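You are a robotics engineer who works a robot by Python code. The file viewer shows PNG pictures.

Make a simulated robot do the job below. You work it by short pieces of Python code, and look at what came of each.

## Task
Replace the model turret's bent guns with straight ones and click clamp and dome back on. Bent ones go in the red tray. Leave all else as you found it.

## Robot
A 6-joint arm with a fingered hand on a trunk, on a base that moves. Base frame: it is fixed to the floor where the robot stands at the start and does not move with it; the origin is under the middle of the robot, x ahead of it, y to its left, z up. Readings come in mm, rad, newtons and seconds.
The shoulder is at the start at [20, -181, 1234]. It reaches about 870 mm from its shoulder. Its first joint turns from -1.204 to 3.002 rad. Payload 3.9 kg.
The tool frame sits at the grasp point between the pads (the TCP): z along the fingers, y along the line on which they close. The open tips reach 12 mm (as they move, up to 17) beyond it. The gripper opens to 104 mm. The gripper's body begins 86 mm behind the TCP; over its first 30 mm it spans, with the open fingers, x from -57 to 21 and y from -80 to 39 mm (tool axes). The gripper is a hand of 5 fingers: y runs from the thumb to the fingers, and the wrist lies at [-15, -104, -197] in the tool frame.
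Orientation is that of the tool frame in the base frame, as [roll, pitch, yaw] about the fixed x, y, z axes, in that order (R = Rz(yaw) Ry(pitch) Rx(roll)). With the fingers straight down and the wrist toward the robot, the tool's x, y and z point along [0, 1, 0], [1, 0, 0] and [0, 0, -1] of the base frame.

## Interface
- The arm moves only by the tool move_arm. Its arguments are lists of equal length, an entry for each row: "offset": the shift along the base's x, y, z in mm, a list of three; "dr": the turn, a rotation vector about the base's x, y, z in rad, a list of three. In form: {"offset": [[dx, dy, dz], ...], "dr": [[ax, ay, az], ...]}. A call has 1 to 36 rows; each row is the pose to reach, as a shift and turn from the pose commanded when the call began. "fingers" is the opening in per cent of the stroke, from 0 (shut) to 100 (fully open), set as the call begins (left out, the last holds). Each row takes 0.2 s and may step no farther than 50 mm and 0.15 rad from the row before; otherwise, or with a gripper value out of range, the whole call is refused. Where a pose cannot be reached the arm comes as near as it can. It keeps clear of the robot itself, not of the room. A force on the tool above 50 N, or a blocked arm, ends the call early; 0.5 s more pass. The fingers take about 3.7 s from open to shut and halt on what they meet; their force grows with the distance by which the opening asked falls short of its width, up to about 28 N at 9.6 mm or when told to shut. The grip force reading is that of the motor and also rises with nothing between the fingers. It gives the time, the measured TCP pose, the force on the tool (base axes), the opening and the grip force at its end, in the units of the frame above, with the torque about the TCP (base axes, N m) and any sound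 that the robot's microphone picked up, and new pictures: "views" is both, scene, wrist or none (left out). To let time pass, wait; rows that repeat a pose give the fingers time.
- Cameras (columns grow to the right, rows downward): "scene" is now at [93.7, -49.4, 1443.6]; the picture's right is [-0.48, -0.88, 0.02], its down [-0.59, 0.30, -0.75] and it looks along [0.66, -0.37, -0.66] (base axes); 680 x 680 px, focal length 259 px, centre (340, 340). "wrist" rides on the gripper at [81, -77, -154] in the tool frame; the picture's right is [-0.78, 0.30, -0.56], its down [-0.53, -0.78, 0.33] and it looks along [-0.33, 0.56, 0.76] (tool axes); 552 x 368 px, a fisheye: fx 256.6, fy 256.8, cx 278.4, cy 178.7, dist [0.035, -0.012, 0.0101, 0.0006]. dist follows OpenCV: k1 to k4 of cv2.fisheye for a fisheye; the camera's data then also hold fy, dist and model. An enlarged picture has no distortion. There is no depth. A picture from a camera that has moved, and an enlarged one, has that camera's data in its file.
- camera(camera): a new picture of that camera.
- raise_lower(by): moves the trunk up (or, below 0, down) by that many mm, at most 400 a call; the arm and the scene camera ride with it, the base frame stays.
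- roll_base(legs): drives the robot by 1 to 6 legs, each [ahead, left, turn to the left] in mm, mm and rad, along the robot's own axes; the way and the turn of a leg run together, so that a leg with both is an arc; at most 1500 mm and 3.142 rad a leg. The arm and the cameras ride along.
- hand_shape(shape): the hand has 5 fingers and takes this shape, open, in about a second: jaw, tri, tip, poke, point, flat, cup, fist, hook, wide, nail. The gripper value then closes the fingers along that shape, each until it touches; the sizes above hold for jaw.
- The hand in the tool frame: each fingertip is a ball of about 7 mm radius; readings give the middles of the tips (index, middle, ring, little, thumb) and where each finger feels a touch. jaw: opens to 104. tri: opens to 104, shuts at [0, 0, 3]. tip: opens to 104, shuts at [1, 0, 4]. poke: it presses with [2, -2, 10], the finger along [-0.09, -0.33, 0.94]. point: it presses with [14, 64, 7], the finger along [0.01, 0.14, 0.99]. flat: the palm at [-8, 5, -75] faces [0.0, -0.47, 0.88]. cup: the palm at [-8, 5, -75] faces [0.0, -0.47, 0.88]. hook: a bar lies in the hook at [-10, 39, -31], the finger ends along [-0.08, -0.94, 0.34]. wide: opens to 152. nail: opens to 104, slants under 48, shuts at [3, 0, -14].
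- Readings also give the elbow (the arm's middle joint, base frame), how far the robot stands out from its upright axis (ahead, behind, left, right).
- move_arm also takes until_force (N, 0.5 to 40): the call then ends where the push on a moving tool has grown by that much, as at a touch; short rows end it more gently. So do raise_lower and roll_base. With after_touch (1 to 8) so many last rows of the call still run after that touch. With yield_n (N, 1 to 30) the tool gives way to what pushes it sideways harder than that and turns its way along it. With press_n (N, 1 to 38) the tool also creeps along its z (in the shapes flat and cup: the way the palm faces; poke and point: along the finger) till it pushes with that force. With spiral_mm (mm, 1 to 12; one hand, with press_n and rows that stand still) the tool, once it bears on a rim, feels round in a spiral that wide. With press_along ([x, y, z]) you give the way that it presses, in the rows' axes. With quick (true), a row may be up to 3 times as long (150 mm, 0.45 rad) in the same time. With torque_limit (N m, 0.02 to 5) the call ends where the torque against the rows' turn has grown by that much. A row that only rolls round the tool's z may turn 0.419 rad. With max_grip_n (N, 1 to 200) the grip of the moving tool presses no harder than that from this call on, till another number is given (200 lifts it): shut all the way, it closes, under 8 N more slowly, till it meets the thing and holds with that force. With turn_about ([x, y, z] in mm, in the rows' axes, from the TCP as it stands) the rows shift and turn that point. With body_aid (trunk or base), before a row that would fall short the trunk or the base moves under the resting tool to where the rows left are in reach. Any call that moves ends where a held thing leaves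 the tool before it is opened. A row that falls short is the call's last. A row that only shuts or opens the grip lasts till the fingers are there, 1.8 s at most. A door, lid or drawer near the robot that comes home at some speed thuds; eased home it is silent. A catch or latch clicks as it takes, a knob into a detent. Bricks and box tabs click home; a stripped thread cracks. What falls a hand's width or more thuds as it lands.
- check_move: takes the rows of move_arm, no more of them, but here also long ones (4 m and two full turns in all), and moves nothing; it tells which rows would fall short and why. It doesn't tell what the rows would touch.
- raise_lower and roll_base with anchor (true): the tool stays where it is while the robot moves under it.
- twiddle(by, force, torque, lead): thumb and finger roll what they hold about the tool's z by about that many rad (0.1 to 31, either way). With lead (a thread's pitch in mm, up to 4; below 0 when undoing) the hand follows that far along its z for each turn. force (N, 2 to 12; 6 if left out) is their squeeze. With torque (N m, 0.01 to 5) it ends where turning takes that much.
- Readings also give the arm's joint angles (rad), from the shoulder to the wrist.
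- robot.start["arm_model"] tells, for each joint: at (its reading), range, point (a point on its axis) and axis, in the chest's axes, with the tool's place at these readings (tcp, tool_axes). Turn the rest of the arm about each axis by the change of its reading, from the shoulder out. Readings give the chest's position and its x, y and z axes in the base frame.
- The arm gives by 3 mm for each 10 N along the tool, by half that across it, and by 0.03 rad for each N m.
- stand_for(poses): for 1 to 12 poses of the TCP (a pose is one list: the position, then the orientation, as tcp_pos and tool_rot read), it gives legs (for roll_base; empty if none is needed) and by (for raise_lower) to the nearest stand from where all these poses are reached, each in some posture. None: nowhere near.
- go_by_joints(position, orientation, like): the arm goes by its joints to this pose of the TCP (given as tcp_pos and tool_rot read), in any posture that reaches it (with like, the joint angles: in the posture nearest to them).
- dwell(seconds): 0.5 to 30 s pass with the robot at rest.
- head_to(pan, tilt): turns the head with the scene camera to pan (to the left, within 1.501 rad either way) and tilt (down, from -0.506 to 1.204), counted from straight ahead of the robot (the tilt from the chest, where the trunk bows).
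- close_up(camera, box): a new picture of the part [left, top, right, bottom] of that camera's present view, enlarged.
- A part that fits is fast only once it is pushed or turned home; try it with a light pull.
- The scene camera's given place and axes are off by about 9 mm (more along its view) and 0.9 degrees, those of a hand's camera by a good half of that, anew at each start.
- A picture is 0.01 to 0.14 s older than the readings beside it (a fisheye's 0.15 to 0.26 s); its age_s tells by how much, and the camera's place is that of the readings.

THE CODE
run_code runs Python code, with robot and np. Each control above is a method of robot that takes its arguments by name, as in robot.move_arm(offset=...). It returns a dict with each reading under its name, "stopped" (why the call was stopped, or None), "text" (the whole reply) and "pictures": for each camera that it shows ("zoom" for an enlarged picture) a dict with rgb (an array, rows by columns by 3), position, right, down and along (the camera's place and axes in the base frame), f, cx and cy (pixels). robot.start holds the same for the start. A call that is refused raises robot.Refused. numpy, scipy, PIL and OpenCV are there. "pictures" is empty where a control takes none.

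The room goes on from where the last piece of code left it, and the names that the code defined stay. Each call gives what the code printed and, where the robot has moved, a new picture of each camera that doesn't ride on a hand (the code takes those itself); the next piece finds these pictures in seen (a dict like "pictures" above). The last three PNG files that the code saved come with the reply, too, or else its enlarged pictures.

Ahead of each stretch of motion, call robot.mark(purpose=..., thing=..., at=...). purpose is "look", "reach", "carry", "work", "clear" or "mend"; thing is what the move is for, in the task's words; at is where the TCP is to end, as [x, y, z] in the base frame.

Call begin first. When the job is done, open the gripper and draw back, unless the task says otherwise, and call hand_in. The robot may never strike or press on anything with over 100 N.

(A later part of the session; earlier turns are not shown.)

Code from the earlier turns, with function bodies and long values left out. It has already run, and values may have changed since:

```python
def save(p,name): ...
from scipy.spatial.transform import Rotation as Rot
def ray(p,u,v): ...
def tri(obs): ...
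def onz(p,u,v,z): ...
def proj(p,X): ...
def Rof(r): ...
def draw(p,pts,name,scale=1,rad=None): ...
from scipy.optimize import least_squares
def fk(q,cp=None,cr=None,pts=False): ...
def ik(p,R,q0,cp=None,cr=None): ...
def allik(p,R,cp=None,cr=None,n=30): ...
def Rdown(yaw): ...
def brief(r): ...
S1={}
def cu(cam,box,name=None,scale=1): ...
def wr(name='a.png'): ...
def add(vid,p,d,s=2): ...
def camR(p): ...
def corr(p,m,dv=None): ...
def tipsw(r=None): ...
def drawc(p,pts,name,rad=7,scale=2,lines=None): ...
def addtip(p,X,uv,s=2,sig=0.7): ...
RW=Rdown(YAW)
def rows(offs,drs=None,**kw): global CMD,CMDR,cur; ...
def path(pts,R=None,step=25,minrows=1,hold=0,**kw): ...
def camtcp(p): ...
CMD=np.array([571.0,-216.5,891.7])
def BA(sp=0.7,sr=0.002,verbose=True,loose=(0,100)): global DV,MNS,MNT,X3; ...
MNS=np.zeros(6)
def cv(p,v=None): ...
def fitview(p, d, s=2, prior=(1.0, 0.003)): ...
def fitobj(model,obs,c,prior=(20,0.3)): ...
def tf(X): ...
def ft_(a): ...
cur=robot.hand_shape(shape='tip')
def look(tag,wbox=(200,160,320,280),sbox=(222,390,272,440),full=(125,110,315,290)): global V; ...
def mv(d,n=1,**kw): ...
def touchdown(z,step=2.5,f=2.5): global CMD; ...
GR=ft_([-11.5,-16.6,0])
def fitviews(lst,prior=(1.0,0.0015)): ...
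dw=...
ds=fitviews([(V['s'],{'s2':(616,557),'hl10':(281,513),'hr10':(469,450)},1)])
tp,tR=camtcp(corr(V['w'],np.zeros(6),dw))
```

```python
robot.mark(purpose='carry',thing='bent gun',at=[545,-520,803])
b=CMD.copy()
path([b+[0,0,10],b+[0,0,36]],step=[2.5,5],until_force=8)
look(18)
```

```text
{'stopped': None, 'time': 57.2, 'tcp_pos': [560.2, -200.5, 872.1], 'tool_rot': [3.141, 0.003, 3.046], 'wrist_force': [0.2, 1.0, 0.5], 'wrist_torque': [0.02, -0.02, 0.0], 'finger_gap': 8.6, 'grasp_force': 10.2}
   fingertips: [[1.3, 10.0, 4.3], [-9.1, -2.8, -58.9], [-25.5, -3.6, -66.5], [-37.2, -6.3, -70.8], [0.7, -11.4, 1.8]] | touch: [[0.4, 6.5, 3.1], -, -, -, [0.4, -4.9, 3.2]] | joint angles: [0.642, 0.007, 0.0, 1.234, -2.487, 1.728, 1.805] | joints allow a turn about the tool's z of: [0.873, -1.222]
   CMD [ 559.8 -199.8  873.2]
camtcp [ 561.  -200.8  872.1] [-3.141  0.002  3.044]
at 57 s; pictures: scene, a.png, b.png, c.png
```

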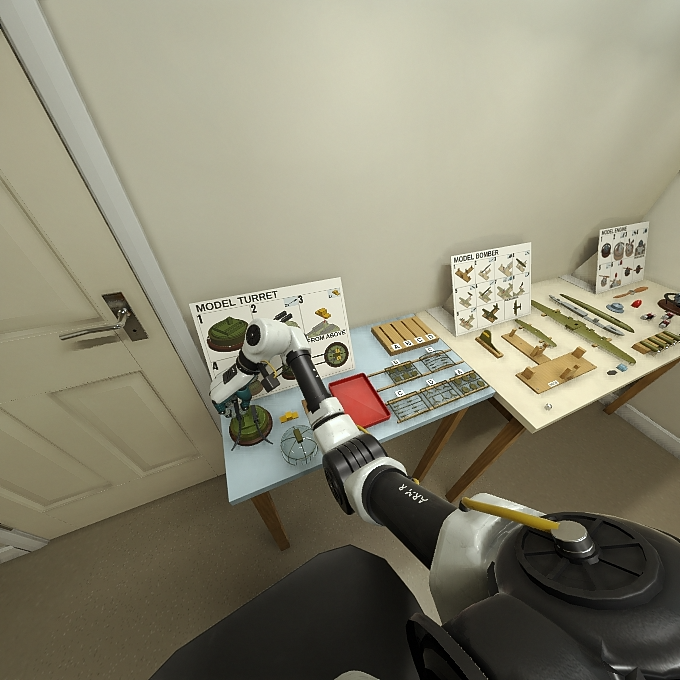

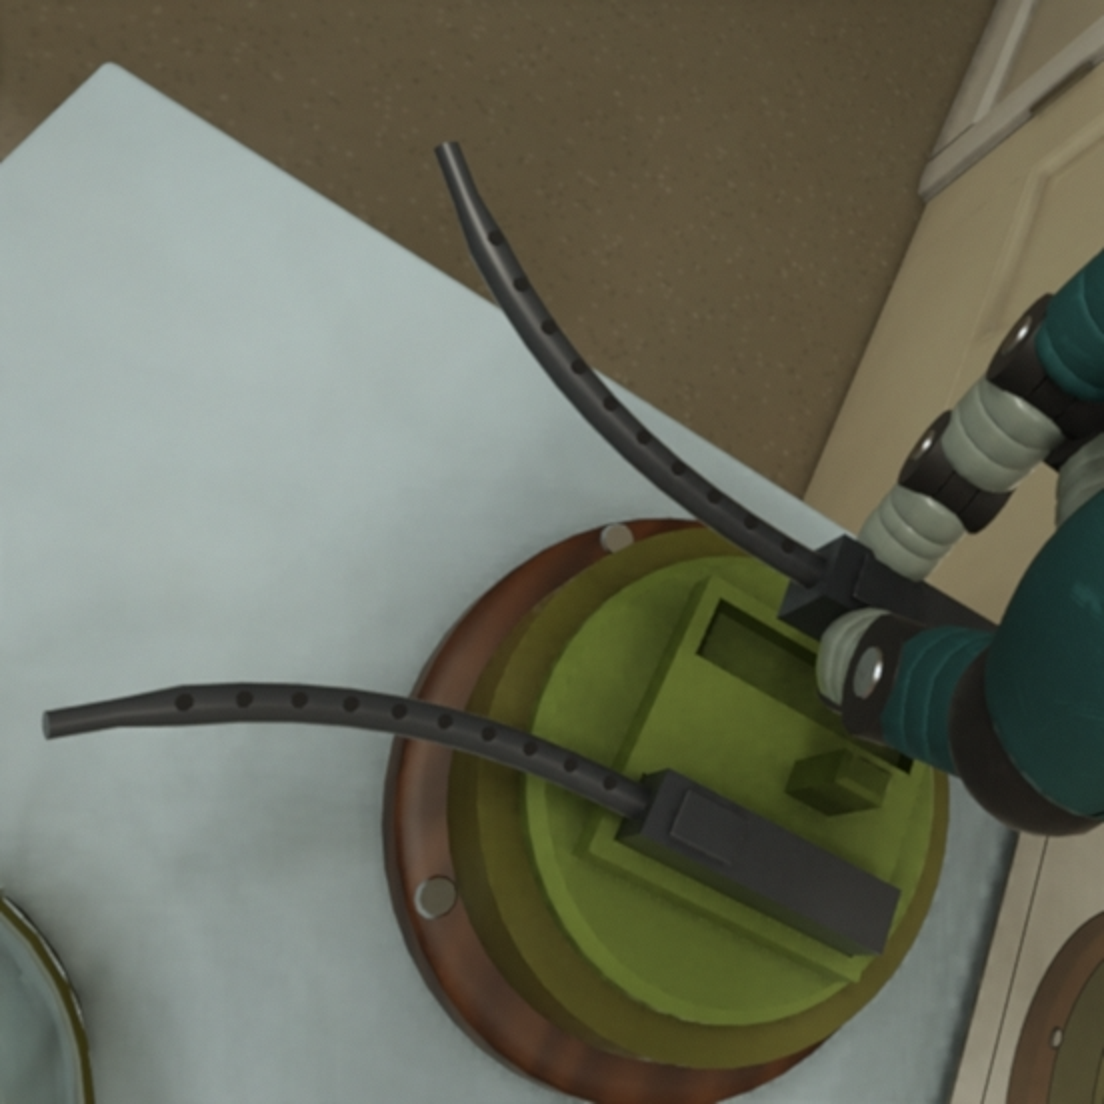

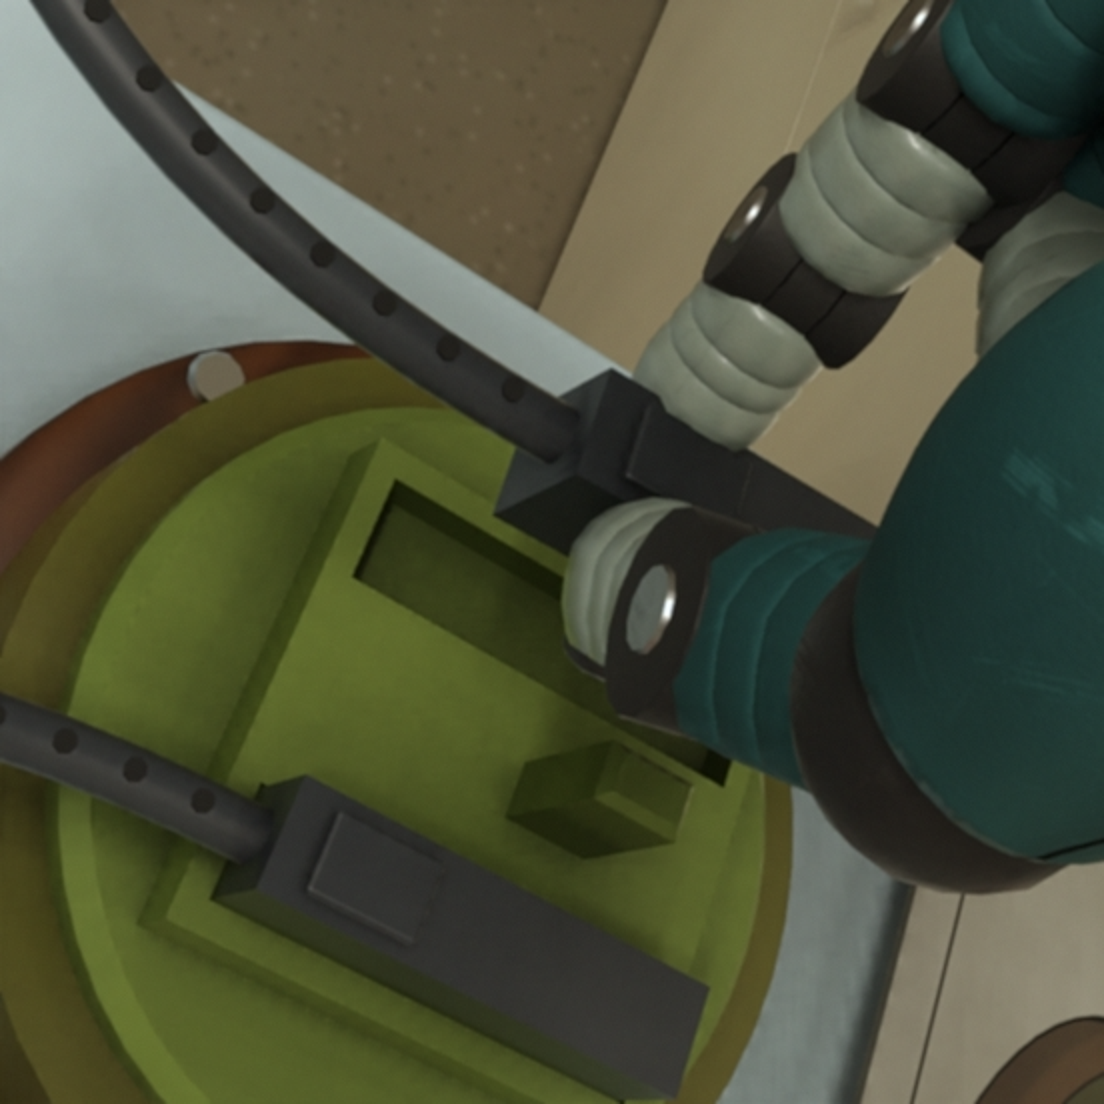

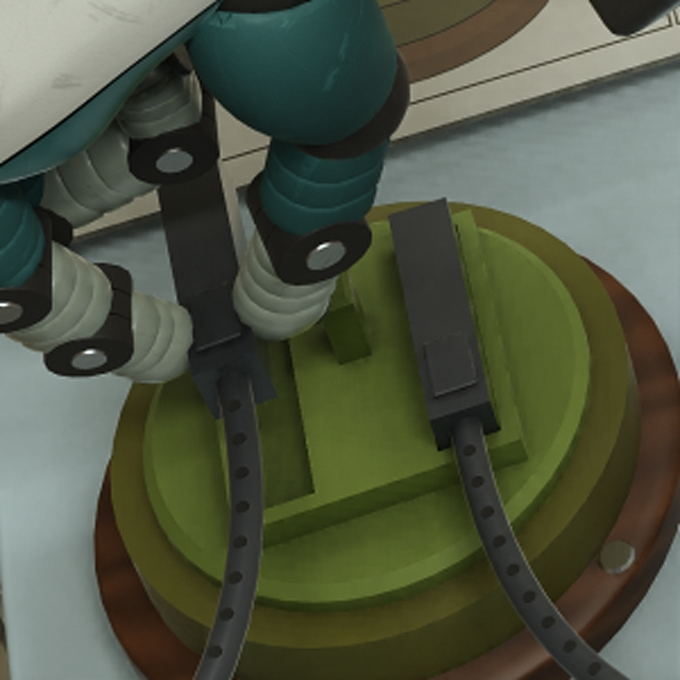

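```python
q=cv(S1['guns'],101)
TR=np.array([onz(q,*uv,797) for uv in [(228,177),(459,100),(634,385),(372,492)]]);print(TR,TR.mean(0))
T1=np.array([529,-492,0.]);T2=np.array([525,-536,0.])
pts=[CMD+[-1,-8,7],[555,-260,884],[545,-380,882],T1+[2,20,858],T1+[0,0,836],T1+[0,0,814]]
c=robot.check_move(offset=(np.array(pts+[T1+[0,0,800],T2+[0,0,800]])-CMD).tolist(),dr=[[0,0,0]]*8);print(c['text'])
CP=np.array(cur['chest position']);CR=np.array(cur['chest axes']).T
for T in (T1,T2): print(ik(T+[0,0,802],RW,cur['joint angles']))
```

```text
[[ 593.187 -461.729  797.   ]
 [ 580.3   -585.239  797.   ]
 [ 412.273 -567.845  797.   ]
 [ 424.773 -442.701  797.   ]] [ 502.633 -514.379  797.   ]
every row is in reach
fingertips at the last pose, as now bent (base frame): [[525.0, -526.0, 795.0], [534.0, -539.0, 858.0], [550.0, -542.0, 865.0], [562.0, -545.0, 870.0], [524.0, -547.0, 797.0]]
(array([ 0.612,  0.553,  0.   ,  0.812, -2.063,  1.66 ,  1.29 ]), np.float64(4.71428177994201e-12))
(array([ 0.672,  0.608,  0.   ,  0.662, -2.061,  1.668,  1.172]), np.float64(2.811858222597463e-13))
at 57 s; pictures: scene
```

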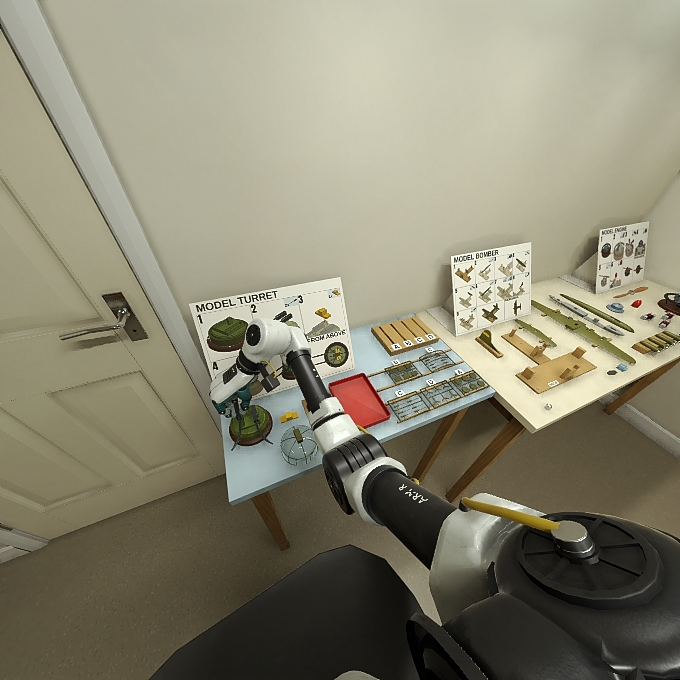

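```python
T1=np.array([530,-497,0.]);T2=np.array([526,-538,0.])
robot.mark(purpose='carry',thing='bent gun',at=list(T1+[0,0,803]))
path([CMD+[-1,-8,7],[555,-260,884],[545,-380,882],T1+[2,20,858],T1+[0,0,836],T1+[0,0,814]],step=[12,26,34,34,16,11])
touchdown(798)
look(19,sbox=(322,365,402,445))
```

```text
{'stopped': None, 'time': 60.8, 'tcp_pos': [530.9, -496.6, 813.2], 'tool_rot': [3.139, 0.001, 3.046], 'wrist_force': [-1.3, 1.0, 0.1], 'wrist_torque': [-0.02, 0.0, -0.02], 'finger_gap': 8.3, 'grasp_force': 9.8}
   fingertips: [[1.3, 10.0, 4.3], [-9.1, -2.8, -58.9], [-25.5, -3.6, -66.5], [-37.2, -6.3, -70.8], [1.1, -11.9, 3.5]] | touch: [[1.3, 5.9, 2.2], -, -, -, [1.7, -5.6, 3.3]] | joint angles: [0.614, 0.564, 0.0, 0.852, -2.056, 1.681, 1.323] | joints allow a turn about the tool's z of: [1.222, -1.047]
   CMD [ 530. -497.  814.]
{'stopped': "stopped in row 7: the force on the tool changed by as much as was asked; the commanded pose now lies on the row's line, as far along as the tool got", 'time': 62.7, 'tcp_pos': [531.5, -497.1, 800.8], 'tool_rot': [3.139, 0.001, 3.046], 'wrist_force': [-0.5, -0.4, 0.2], 'wrist_torque': [0.02, 0.02, -0.03], 'finger_gap': 8.6, 'grasp_force': 9.8}
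   fingertips: [[1.2, 10.0, 2.9], [-9.1, -2.8, -58.9], [-25.5, -3.6, -66.5], [-37.2, -6.3, -70.8], [0.4, -11.4, 3.3]] | touch: [[0.8, 5.4, 2.8], -, -, -, [-0.3, -6.3, 2.5]] | joint angles: [0.616, 0.555, 0.0, 0.815, -2.066, 1.66, 1.295] | joints allow a turn about the tool's z of: [1.222, -0.873] | stopped in row 7: the force on the tool changed by as much as was asked; the commanded pose now lies on the row's line, as far along as the tool got
   CMD [ 531.5 -497.1  800.8]
camtcp [ 529.7 -497.4  802.1] [-3.14   0.     3.046]
at 63 s; pictures: scene, a.png, b.png, c.png
```

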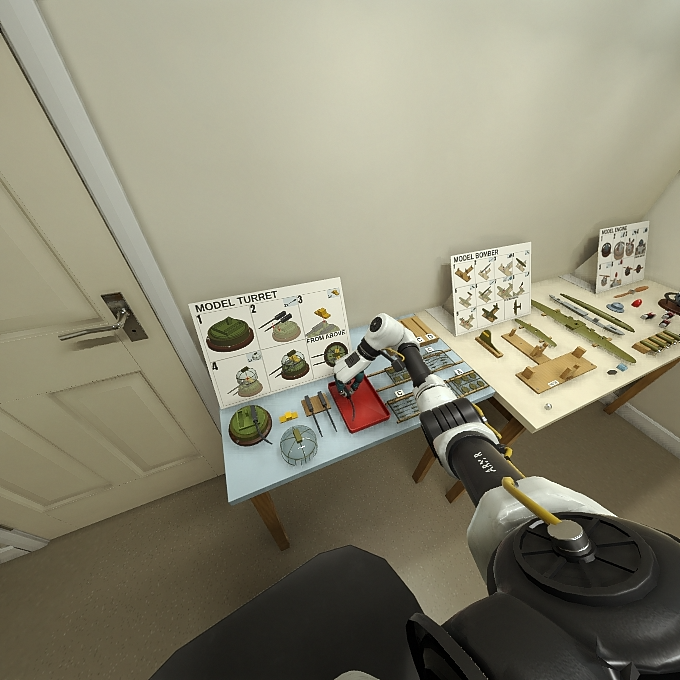

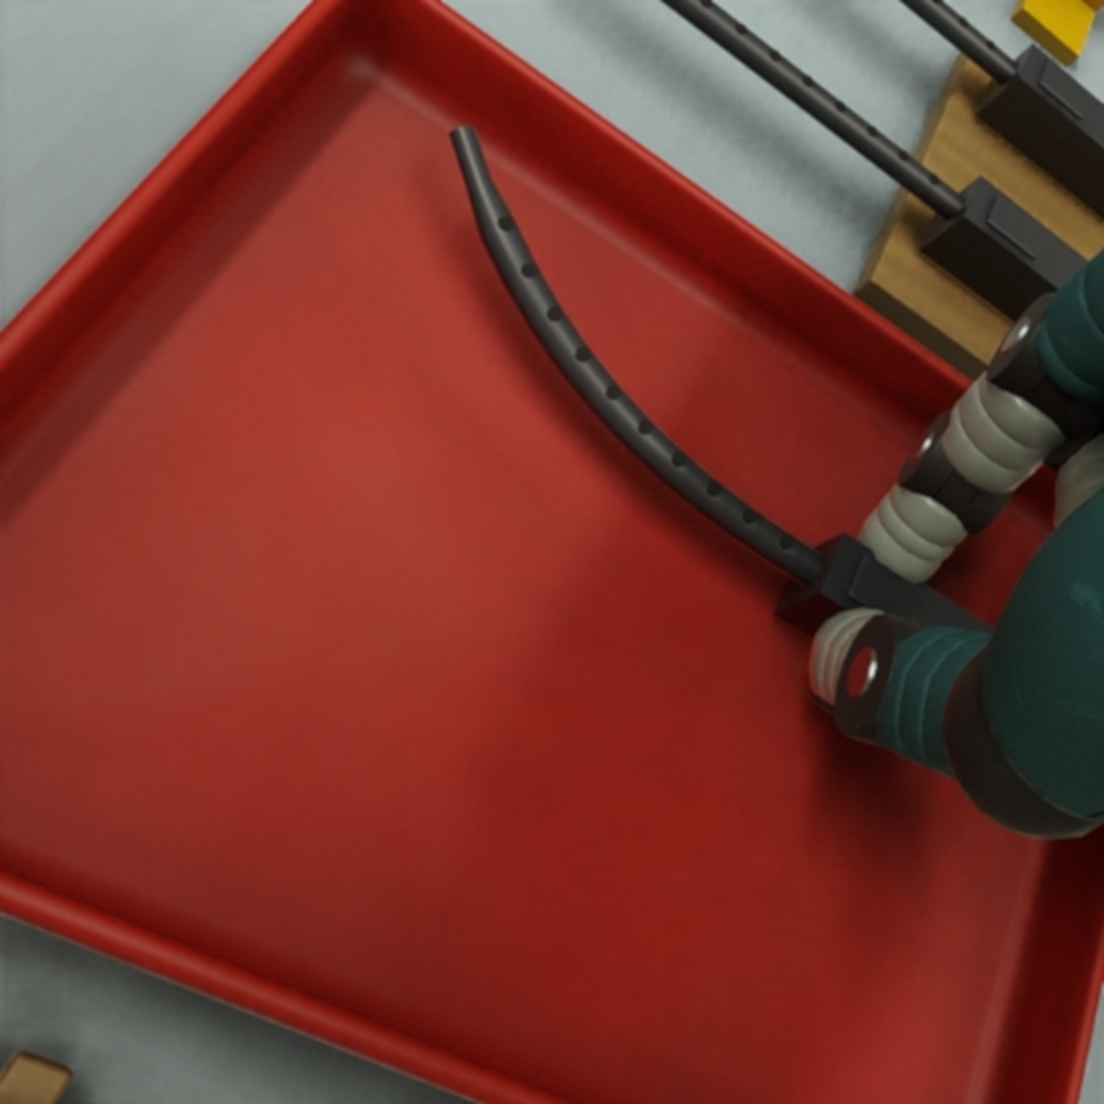

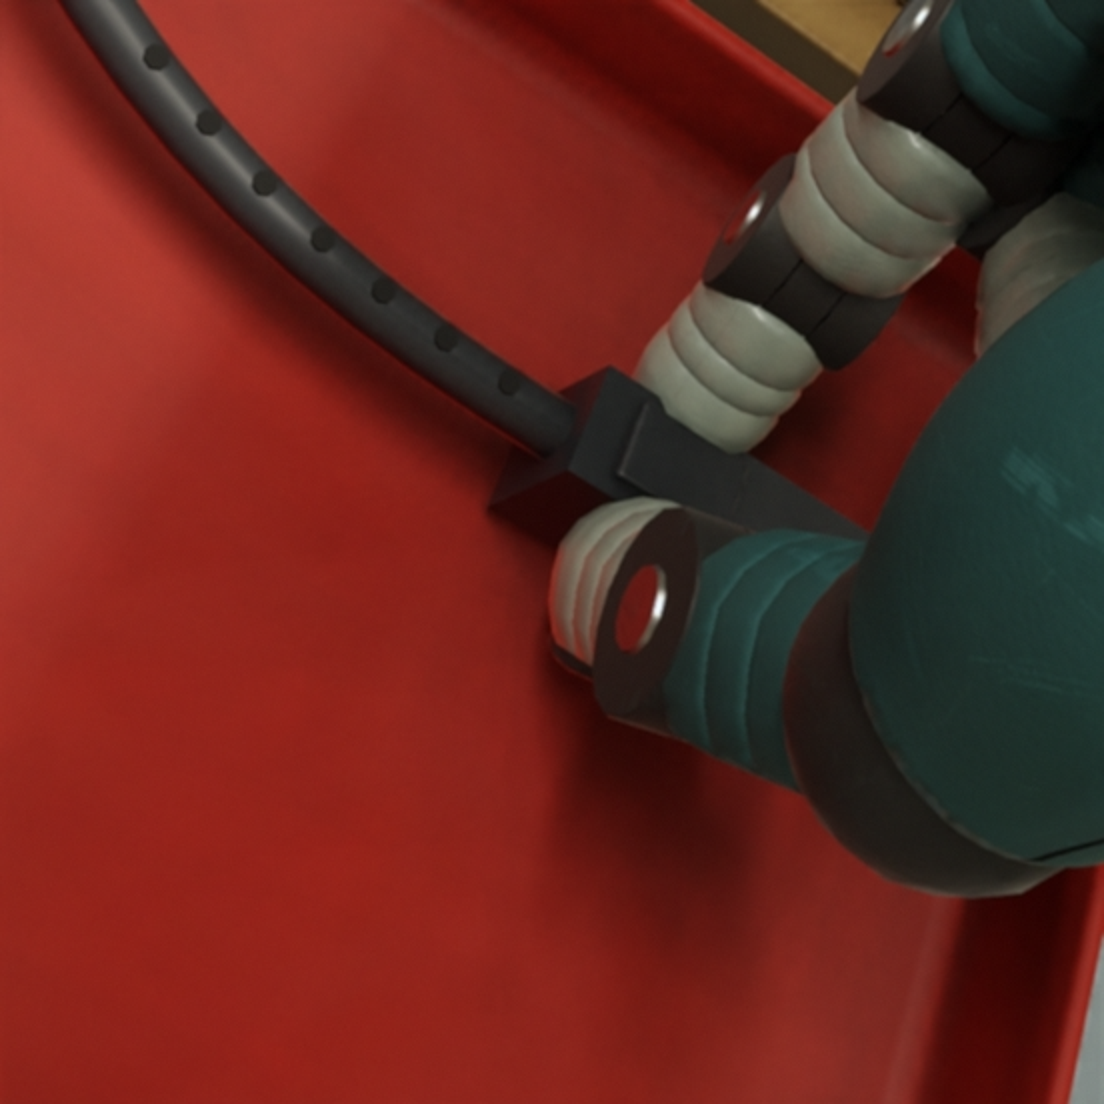

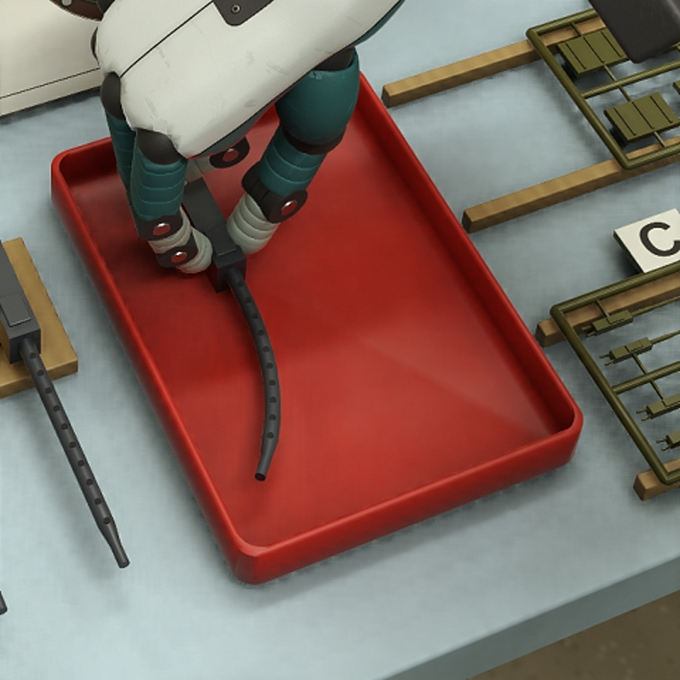

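```python
CMD[2]=801.4
robot.mark(purpose='clear',thing='bent gun',at=list(T1+[0,0,825]))
rows([[0,0,0]],fingers=18)
robot.mark(purpose='reach',thing='bent gun',at=list(GR+[0,0,836.3]))
path([T1+[0,0,822],T1+[3,25,850],[545,-390,868],GR+[-2,-22,866],GR+[0,0,856],GR+[0,0,847]],step=[11,20,36,36,13,5])
look(20)
ST=cu('scene',[322,365,402,445],'a.png')
```

```text
{'stopped': None, 'time': 64.3, 'tcp_pos': [529.7, -496.7, 802.1], 'tool_rot': [3.141, 0.001, 3.046], 'wrist_force': [-0.3, 0.7, 0.7], 'wrist_torque': [-0.02, -0.01, -0.01], 'finger_gap': 18.5, 'grasp_force': 0.1}
   mean force: [0.03, 0.05, 0.14] | fingertips: [[0.5, 15.9, 4.1], [-7.6, -4.1, -49.0], [-24.5, -6.7, -57.9], [-36.8, -8.5, -64.1], [-0.2, -16.6, 3.2]] | joint angles: [0.613, 0.555, 0.0, 0.82, -2.063, 1.662, 1.297] | joints allow a turn about the tool's z of: [1.222, -0.873]
   CMD [ 530.  -497.   801.4]
{'stopped': None, 'time': 67.6, 'tcp_pos': [558.6, -233.3, 847.6], 'tool_rot': [3.139, 0.001, 3.046], 'wrist_force': [-1.2, 0.5, 0.4], 'wrist_torque': [0.01, 0.0, -0.03], 'finger_gap': 18.5, 'grasp_force': 0.1}
   fingertips: [[0.5, 15.9, 4.1], [-8.3, -3.4, -48.0], [-25.2, -6.7, -54.6], [-35.7, -9.3, -62.0], [-0.2, -16.6, 3.2]] | joint angles: [0.611, 0.079, 0.0, 1.201, -2.428, 1.693, 1.745] | joints allow a turn about the tool's z of: [0.873, -1.222]
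   CMD [ 556.6 -233.7  847. ]
camtcp [ 557.4 -235.7  847.7] [-3.14   0.     3.045]
at 68 s; pictures: scene, b.png, c.png, a.png
```

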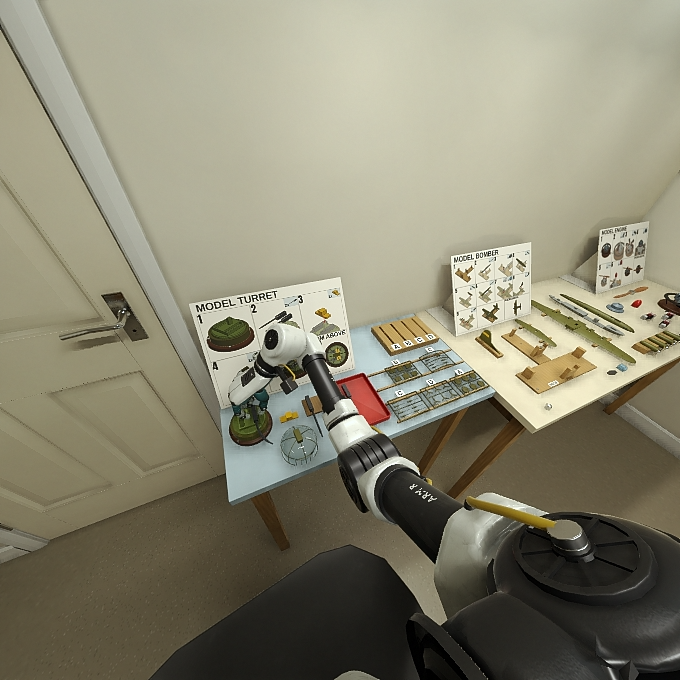

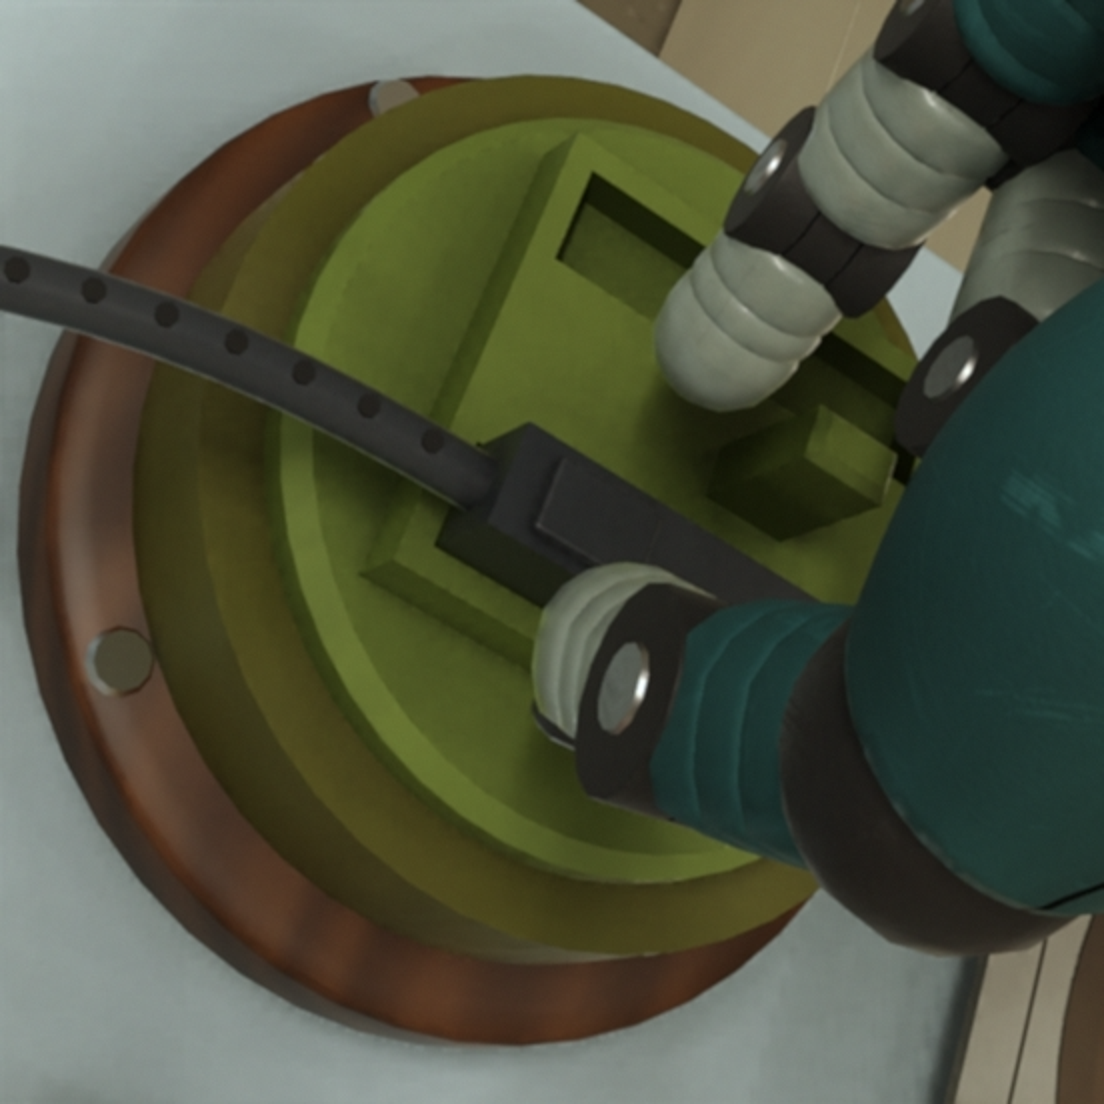

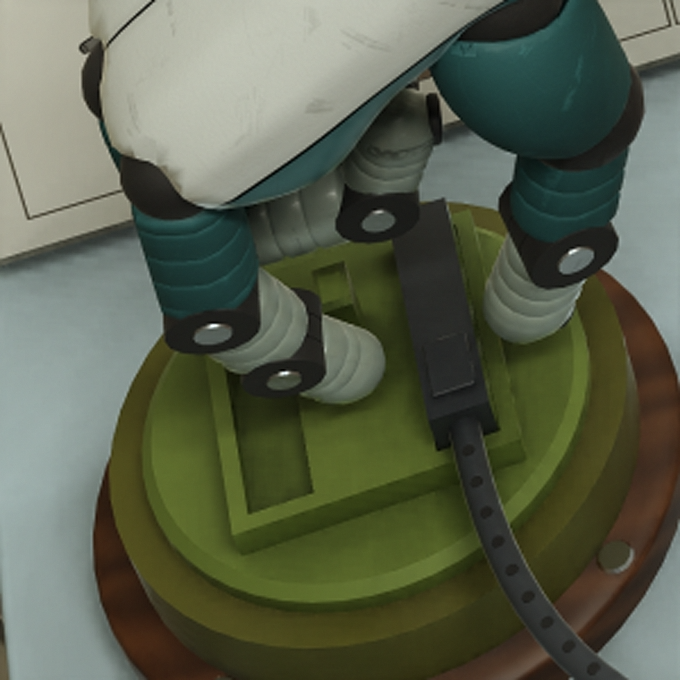

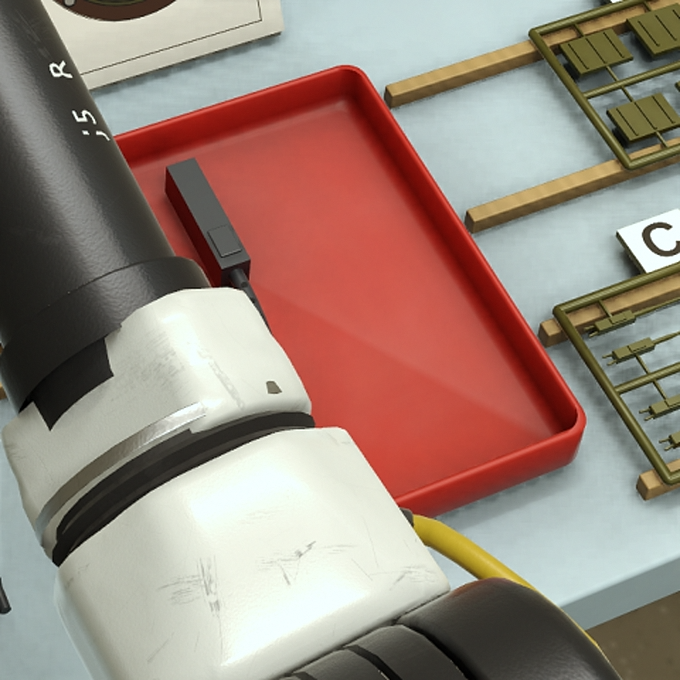

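```python
d20={'RFL':(528,421),'RFR':(487,521),'qRFR':(433,546),'qLFR':(556,258),'hr10':(432,440),'hr9':(369,405),'pFRb':(359,574),'s2':(120,661)}
dw=fitviews([(V['z'],d20,2)])
tp,tR=camtcp(corr(V['w'],np.zeros(6),dw));print(tf(tp),tf(CMD),Rot.from_matrix(tR@RW.T).as_rotvec()*1000)
err=tp-CMD
tgt=ft_([-11.6,-16.6,836.3])-err
if np.abs(err).max()<3:
    robot.mark(purpose='reach',thing='bent gun',at=list(tgt))
    path([tgt+[0,0,6],tgt],step=[5,3],until_force=4)
    if cur['stopped']: CMD[:2]=tgt[:2]
    if CMD[2]<838.5: rows([[0,0,0]],fingers=0,max_grip_n=10)
    look(21)
```

```text
view corr [-0.9  2.2  2.9] [1.1 0.3 0.6] [0.4 1.7 0.9 0.8 0.3 0.6 0.3 0.6]
[-11.9 -16.2 850.6] [-11.5 -16.6 847. ] [-0.976  0.294 -3.503]
at 68 s; pictures: none, as the robot has not moved
```

```python
tgt=ft_([-11.4,-16.9,836.0])
robot.mark(purpose='reach',thing='bent gun',at=list(tgt))
path([tgt+[0,0,6],tgt],step=[5,3],until_force=4)
if cur['stopped']: CMD[:2]=tgt[:2]
if CMD[2]<838.5: rows([[0,0,0]],fingers=0,max_grip_n=10)
look(21)
```

```text
{'stopped': None, 'time': 68.8, 'tcp_pos': [558.1, -233.5, 836.7], 'tool_rot': [3.139, 0.003, 3.046], 'wrist_force': [-0.1, 0.0, 0.4], 'wrist_torque': [0.03, -0.01, 0.01], 'finger_gap': 18.6, 'grasp_force': 0.1}
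   fingertips: [[0.5, 15.9, 4.1], [-8.3, -3.4, -48.0], [-25.2, -6.7, -54.6], [-35.7, -9.3, -62.0], [-0.2, -16.6, 3.2]] | touch: [[2.9, 17.6, 11.6], -, -, -, -] | joint angles: [0.6, 0.077, 0.0, 1.18, -2.431, 1.669, 1.726] | joints allow a turn about the tool's z of: [0.873, -1.222]
   CMD [ 556.7 -234.   836. ]
{'stopped': None, 'time': 70.4, 'tcp_pos': [557.9, -233.9, 836.7], 'tool_rot': [3.141, 0.001, 3.046], 'wrist_force': [0.0, -0.8, 0.9], 'wrist_torque': [0.03, 0.03, 0.02], 'finger_gap': 6.7, 'grasp_force': 9.7}
   mean force: [-0.05, -0.01, 0.92] | fingertips: [[0.4, 9.3, 4.4], [-7.8, -4.2, -54.2], [-23.8, -6.8, -61.0], [-36.2, -7.7, -66.4], [0.4, -11.2, 3.4]] | touch: [[0.4, 5.5, 4.1], -, -, -, [-0.4, -4.7, 2.7]] | joint angles: [0.6, 0.077, 0.0, 1.18, -2.429, 1.669, 1.726] | joints allow a turn about the tool's z of: [0.873, -1.222]
   CMD [ 556.7 -234.   836. ]
camtcp [ 556.7 -234.4  835.5] [-3.139  0.     3.044]
at 70 s; pictures: scene, a.png, b.png, c.png
```

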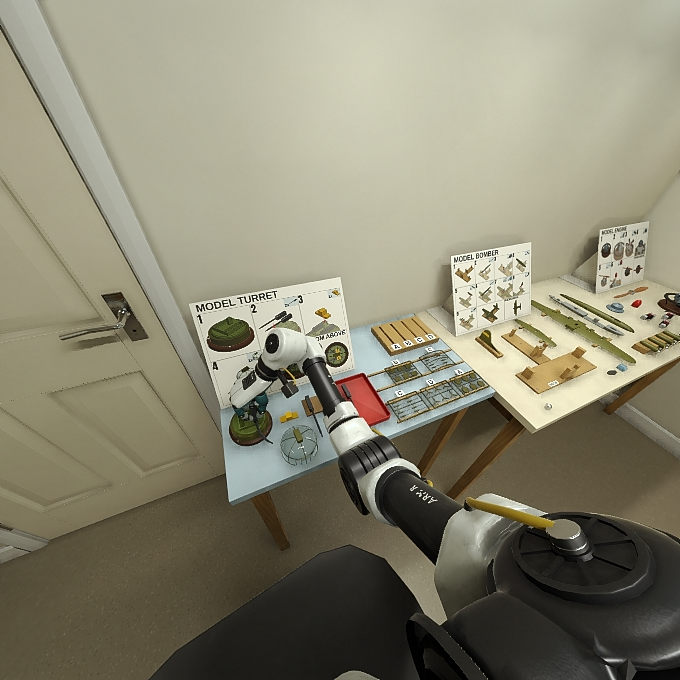

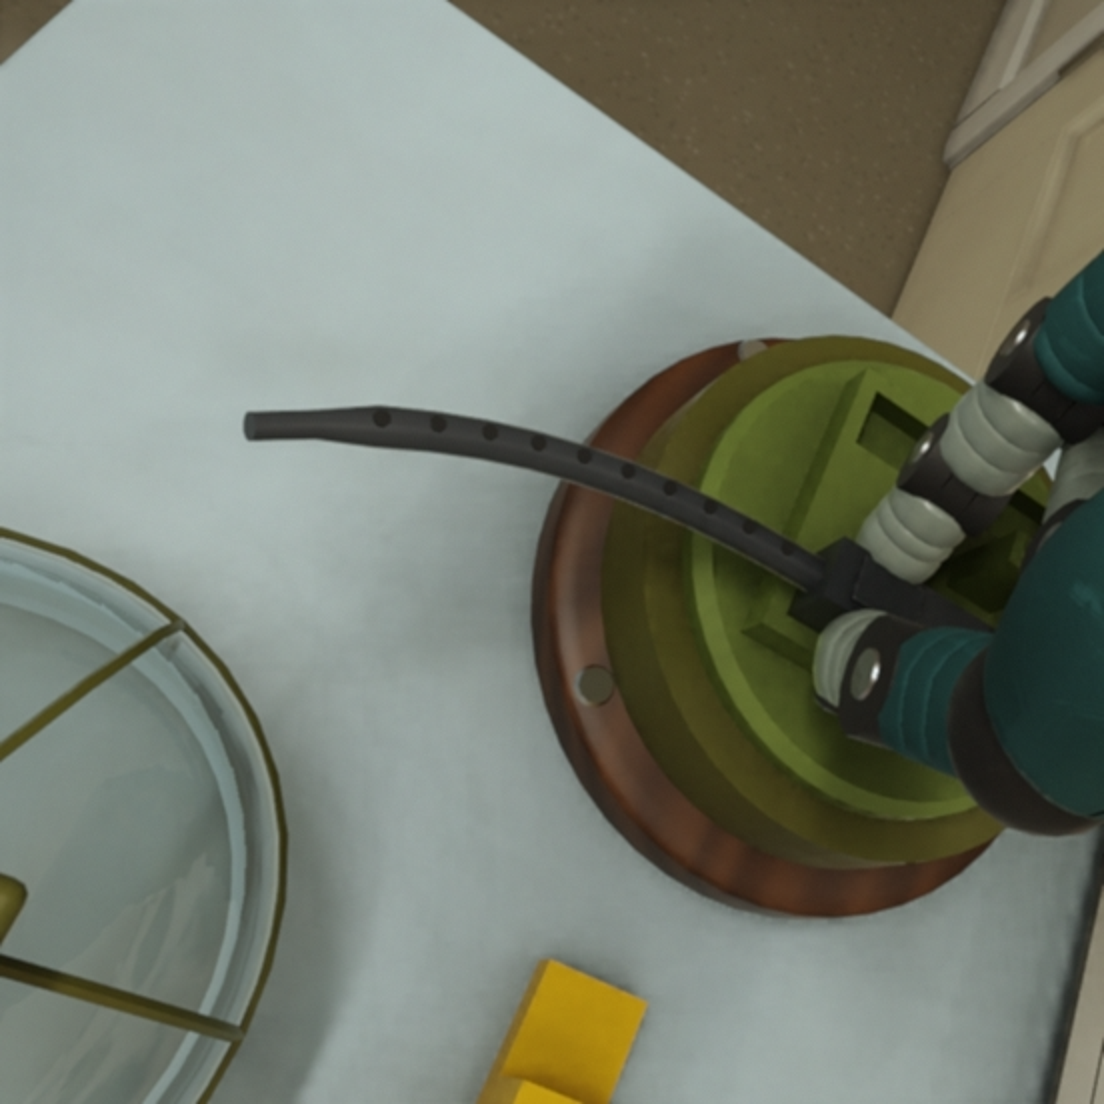

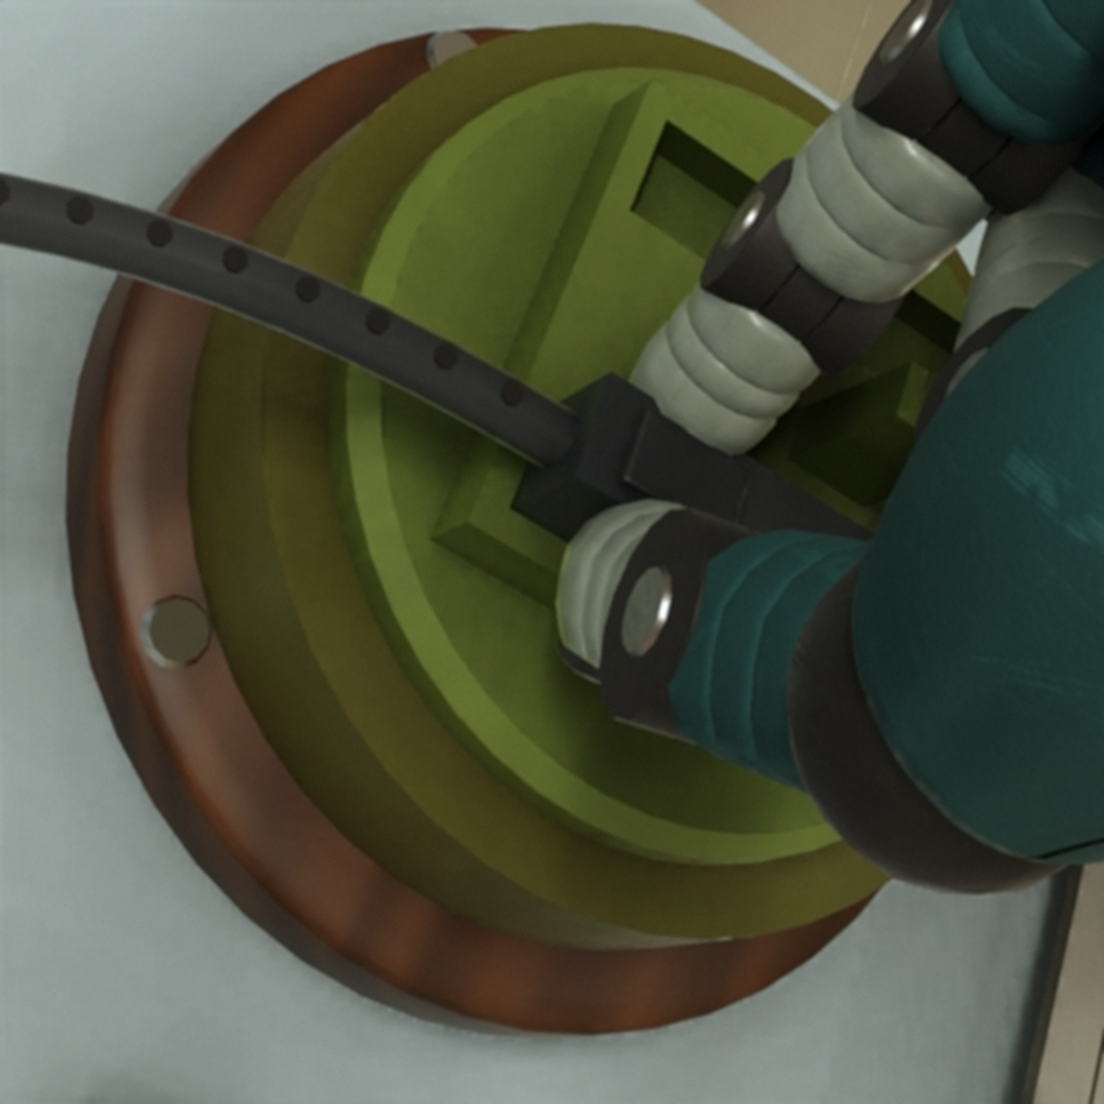

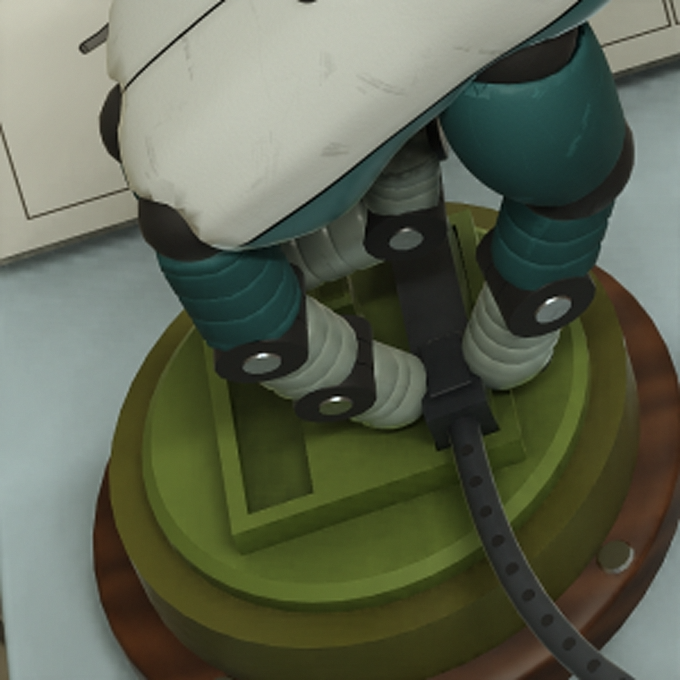

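```python
GR_TCP=CMD.copy()
robot.mark(purpose='carry',thing='bent gun',at=list(T2+[0,0,801]))
b=CMD.copy()
path([b+[0,0,10],b+[0,0,36]],step=[2.5,5],until_force=8)
look(22)
if not cur['stopped'] and cur['finger_gap']>4.5:
    path([CMD+[-1,-8,8],[552,-290,884],[543,-410,880],T2+[2,16,856],T2+[0,0,834],T2+[0,0,812]],step=[12,26,34,34,16,11])
    touchdown(797)
    look(23,sbox=(322,365,402,445))
    SP=cu('scene',[230,400,270,440],'b.png',2)
```

```text
{'stopped': None, 'time': 72.8, 'tcp_pos': [556.7, -234.2, 873.7], 'tool_rot': [3.139, 0.003, 3.046], 'wrist_force': [0.9, 0.5, -0.4], 'wrist_torque': [-0.01, -0.03, 0.0], 'finger_gap': 6.8, 'grasp_force': 9.7}
   fingertips: [[0.4, 9.3, 4.4], [-8.5, -2.8, -58.8], [-24.9, -3.4, -66.2], [-37.5, -5.7, -70.5], [0.4, -11.2, 3.4]] | touch: [[0.9, 6.2, 3.9], -, -, -, [0.3, -4.9, 2.4]] | joint angles: [0.63, 0.08, 0.0, 1.251, -2.419, 1.747, 1.791] | joints allow a turn about the tool's z of: [0.873, -0.698]
   CMD [ 556.7 -234.   872. ]
camtcp [ 555.7 -234.3  871.4] [-3.141  0.001  3.045]
{'stopped': None, 'time': 76.3, 'tcp_pos': [526.8, -537.8, 811.4], 'tool_rot': [3.139, 0.003, 3.046], 'wrist_force': [-0.5, 0.4, -0.9], 'wrist_torque': [0.0, -0.03, -0.01], 'finger_gap': 6.8, 'grasp_force': 9.9}
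   fingertips: [[0.4, 9.3, 4.4], [-8.5, -2.8, -58.8], [-24.9, -3.4, -66.2], [-37.5, -5.7, -70.5], [0.4, -11.2, 3.4]] | touch: [[1.1, 5.9, 4.1], -, -, -, [-0.3, -5.4, 2.8]] | joint angles: [0.66, 0.616, 0.0, 0.723, -2.049, 1.688, 1.216] | joints allow a turn about the tool's z of: [1.396, -0.524]
   CMD [ 526. -538.  812.]
{'stopped': "stopped in row 6: the force on the tool changed by as much as was asked; the commanded pose now lies on the row's line, as far along as the tool got", 'time': 78.1, 'tcp_pos': [526.4, -538.0, 802.9], 'tool_rot': [3.141, 0.001, 3.046], 'wrist_force': [-0.6, 0.0, 0.4], 'wrist_torque': [0.02, 0.01, 0.01], 'finger_gap': 6.8, 'grasp_force': 9.9}
   fingertips: [[0.4, 9.3, 4.4], [-8.5, -2.8, -58.8], [-24.9, -3.4, -66.2], [-37.5, -5.7, -70.5], [0.4, -11.2, 3.4]] | touch: [[1.3, 5.7, 3.9], -, -, -, [-0.2, -5.0, 2.9]] | joint angles: [0.667, 0.607, 0.0, 0.686, -2.061, 1.67, 1.19] | joints allow a turn about the tool's z of: [1.396, -0.524] | stopped in row 6: the force on the tool changed by as much as was asked; the commanded pose now lies on the row's line, as far along as the tool got
   CMD [ 526.4 -538.   802.9]
camtcp [ 528.  -537.9  801.6] [-3.14   0.002  3.045]
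at 78 s; pictures: scene, a.png, c.png, b.png
```

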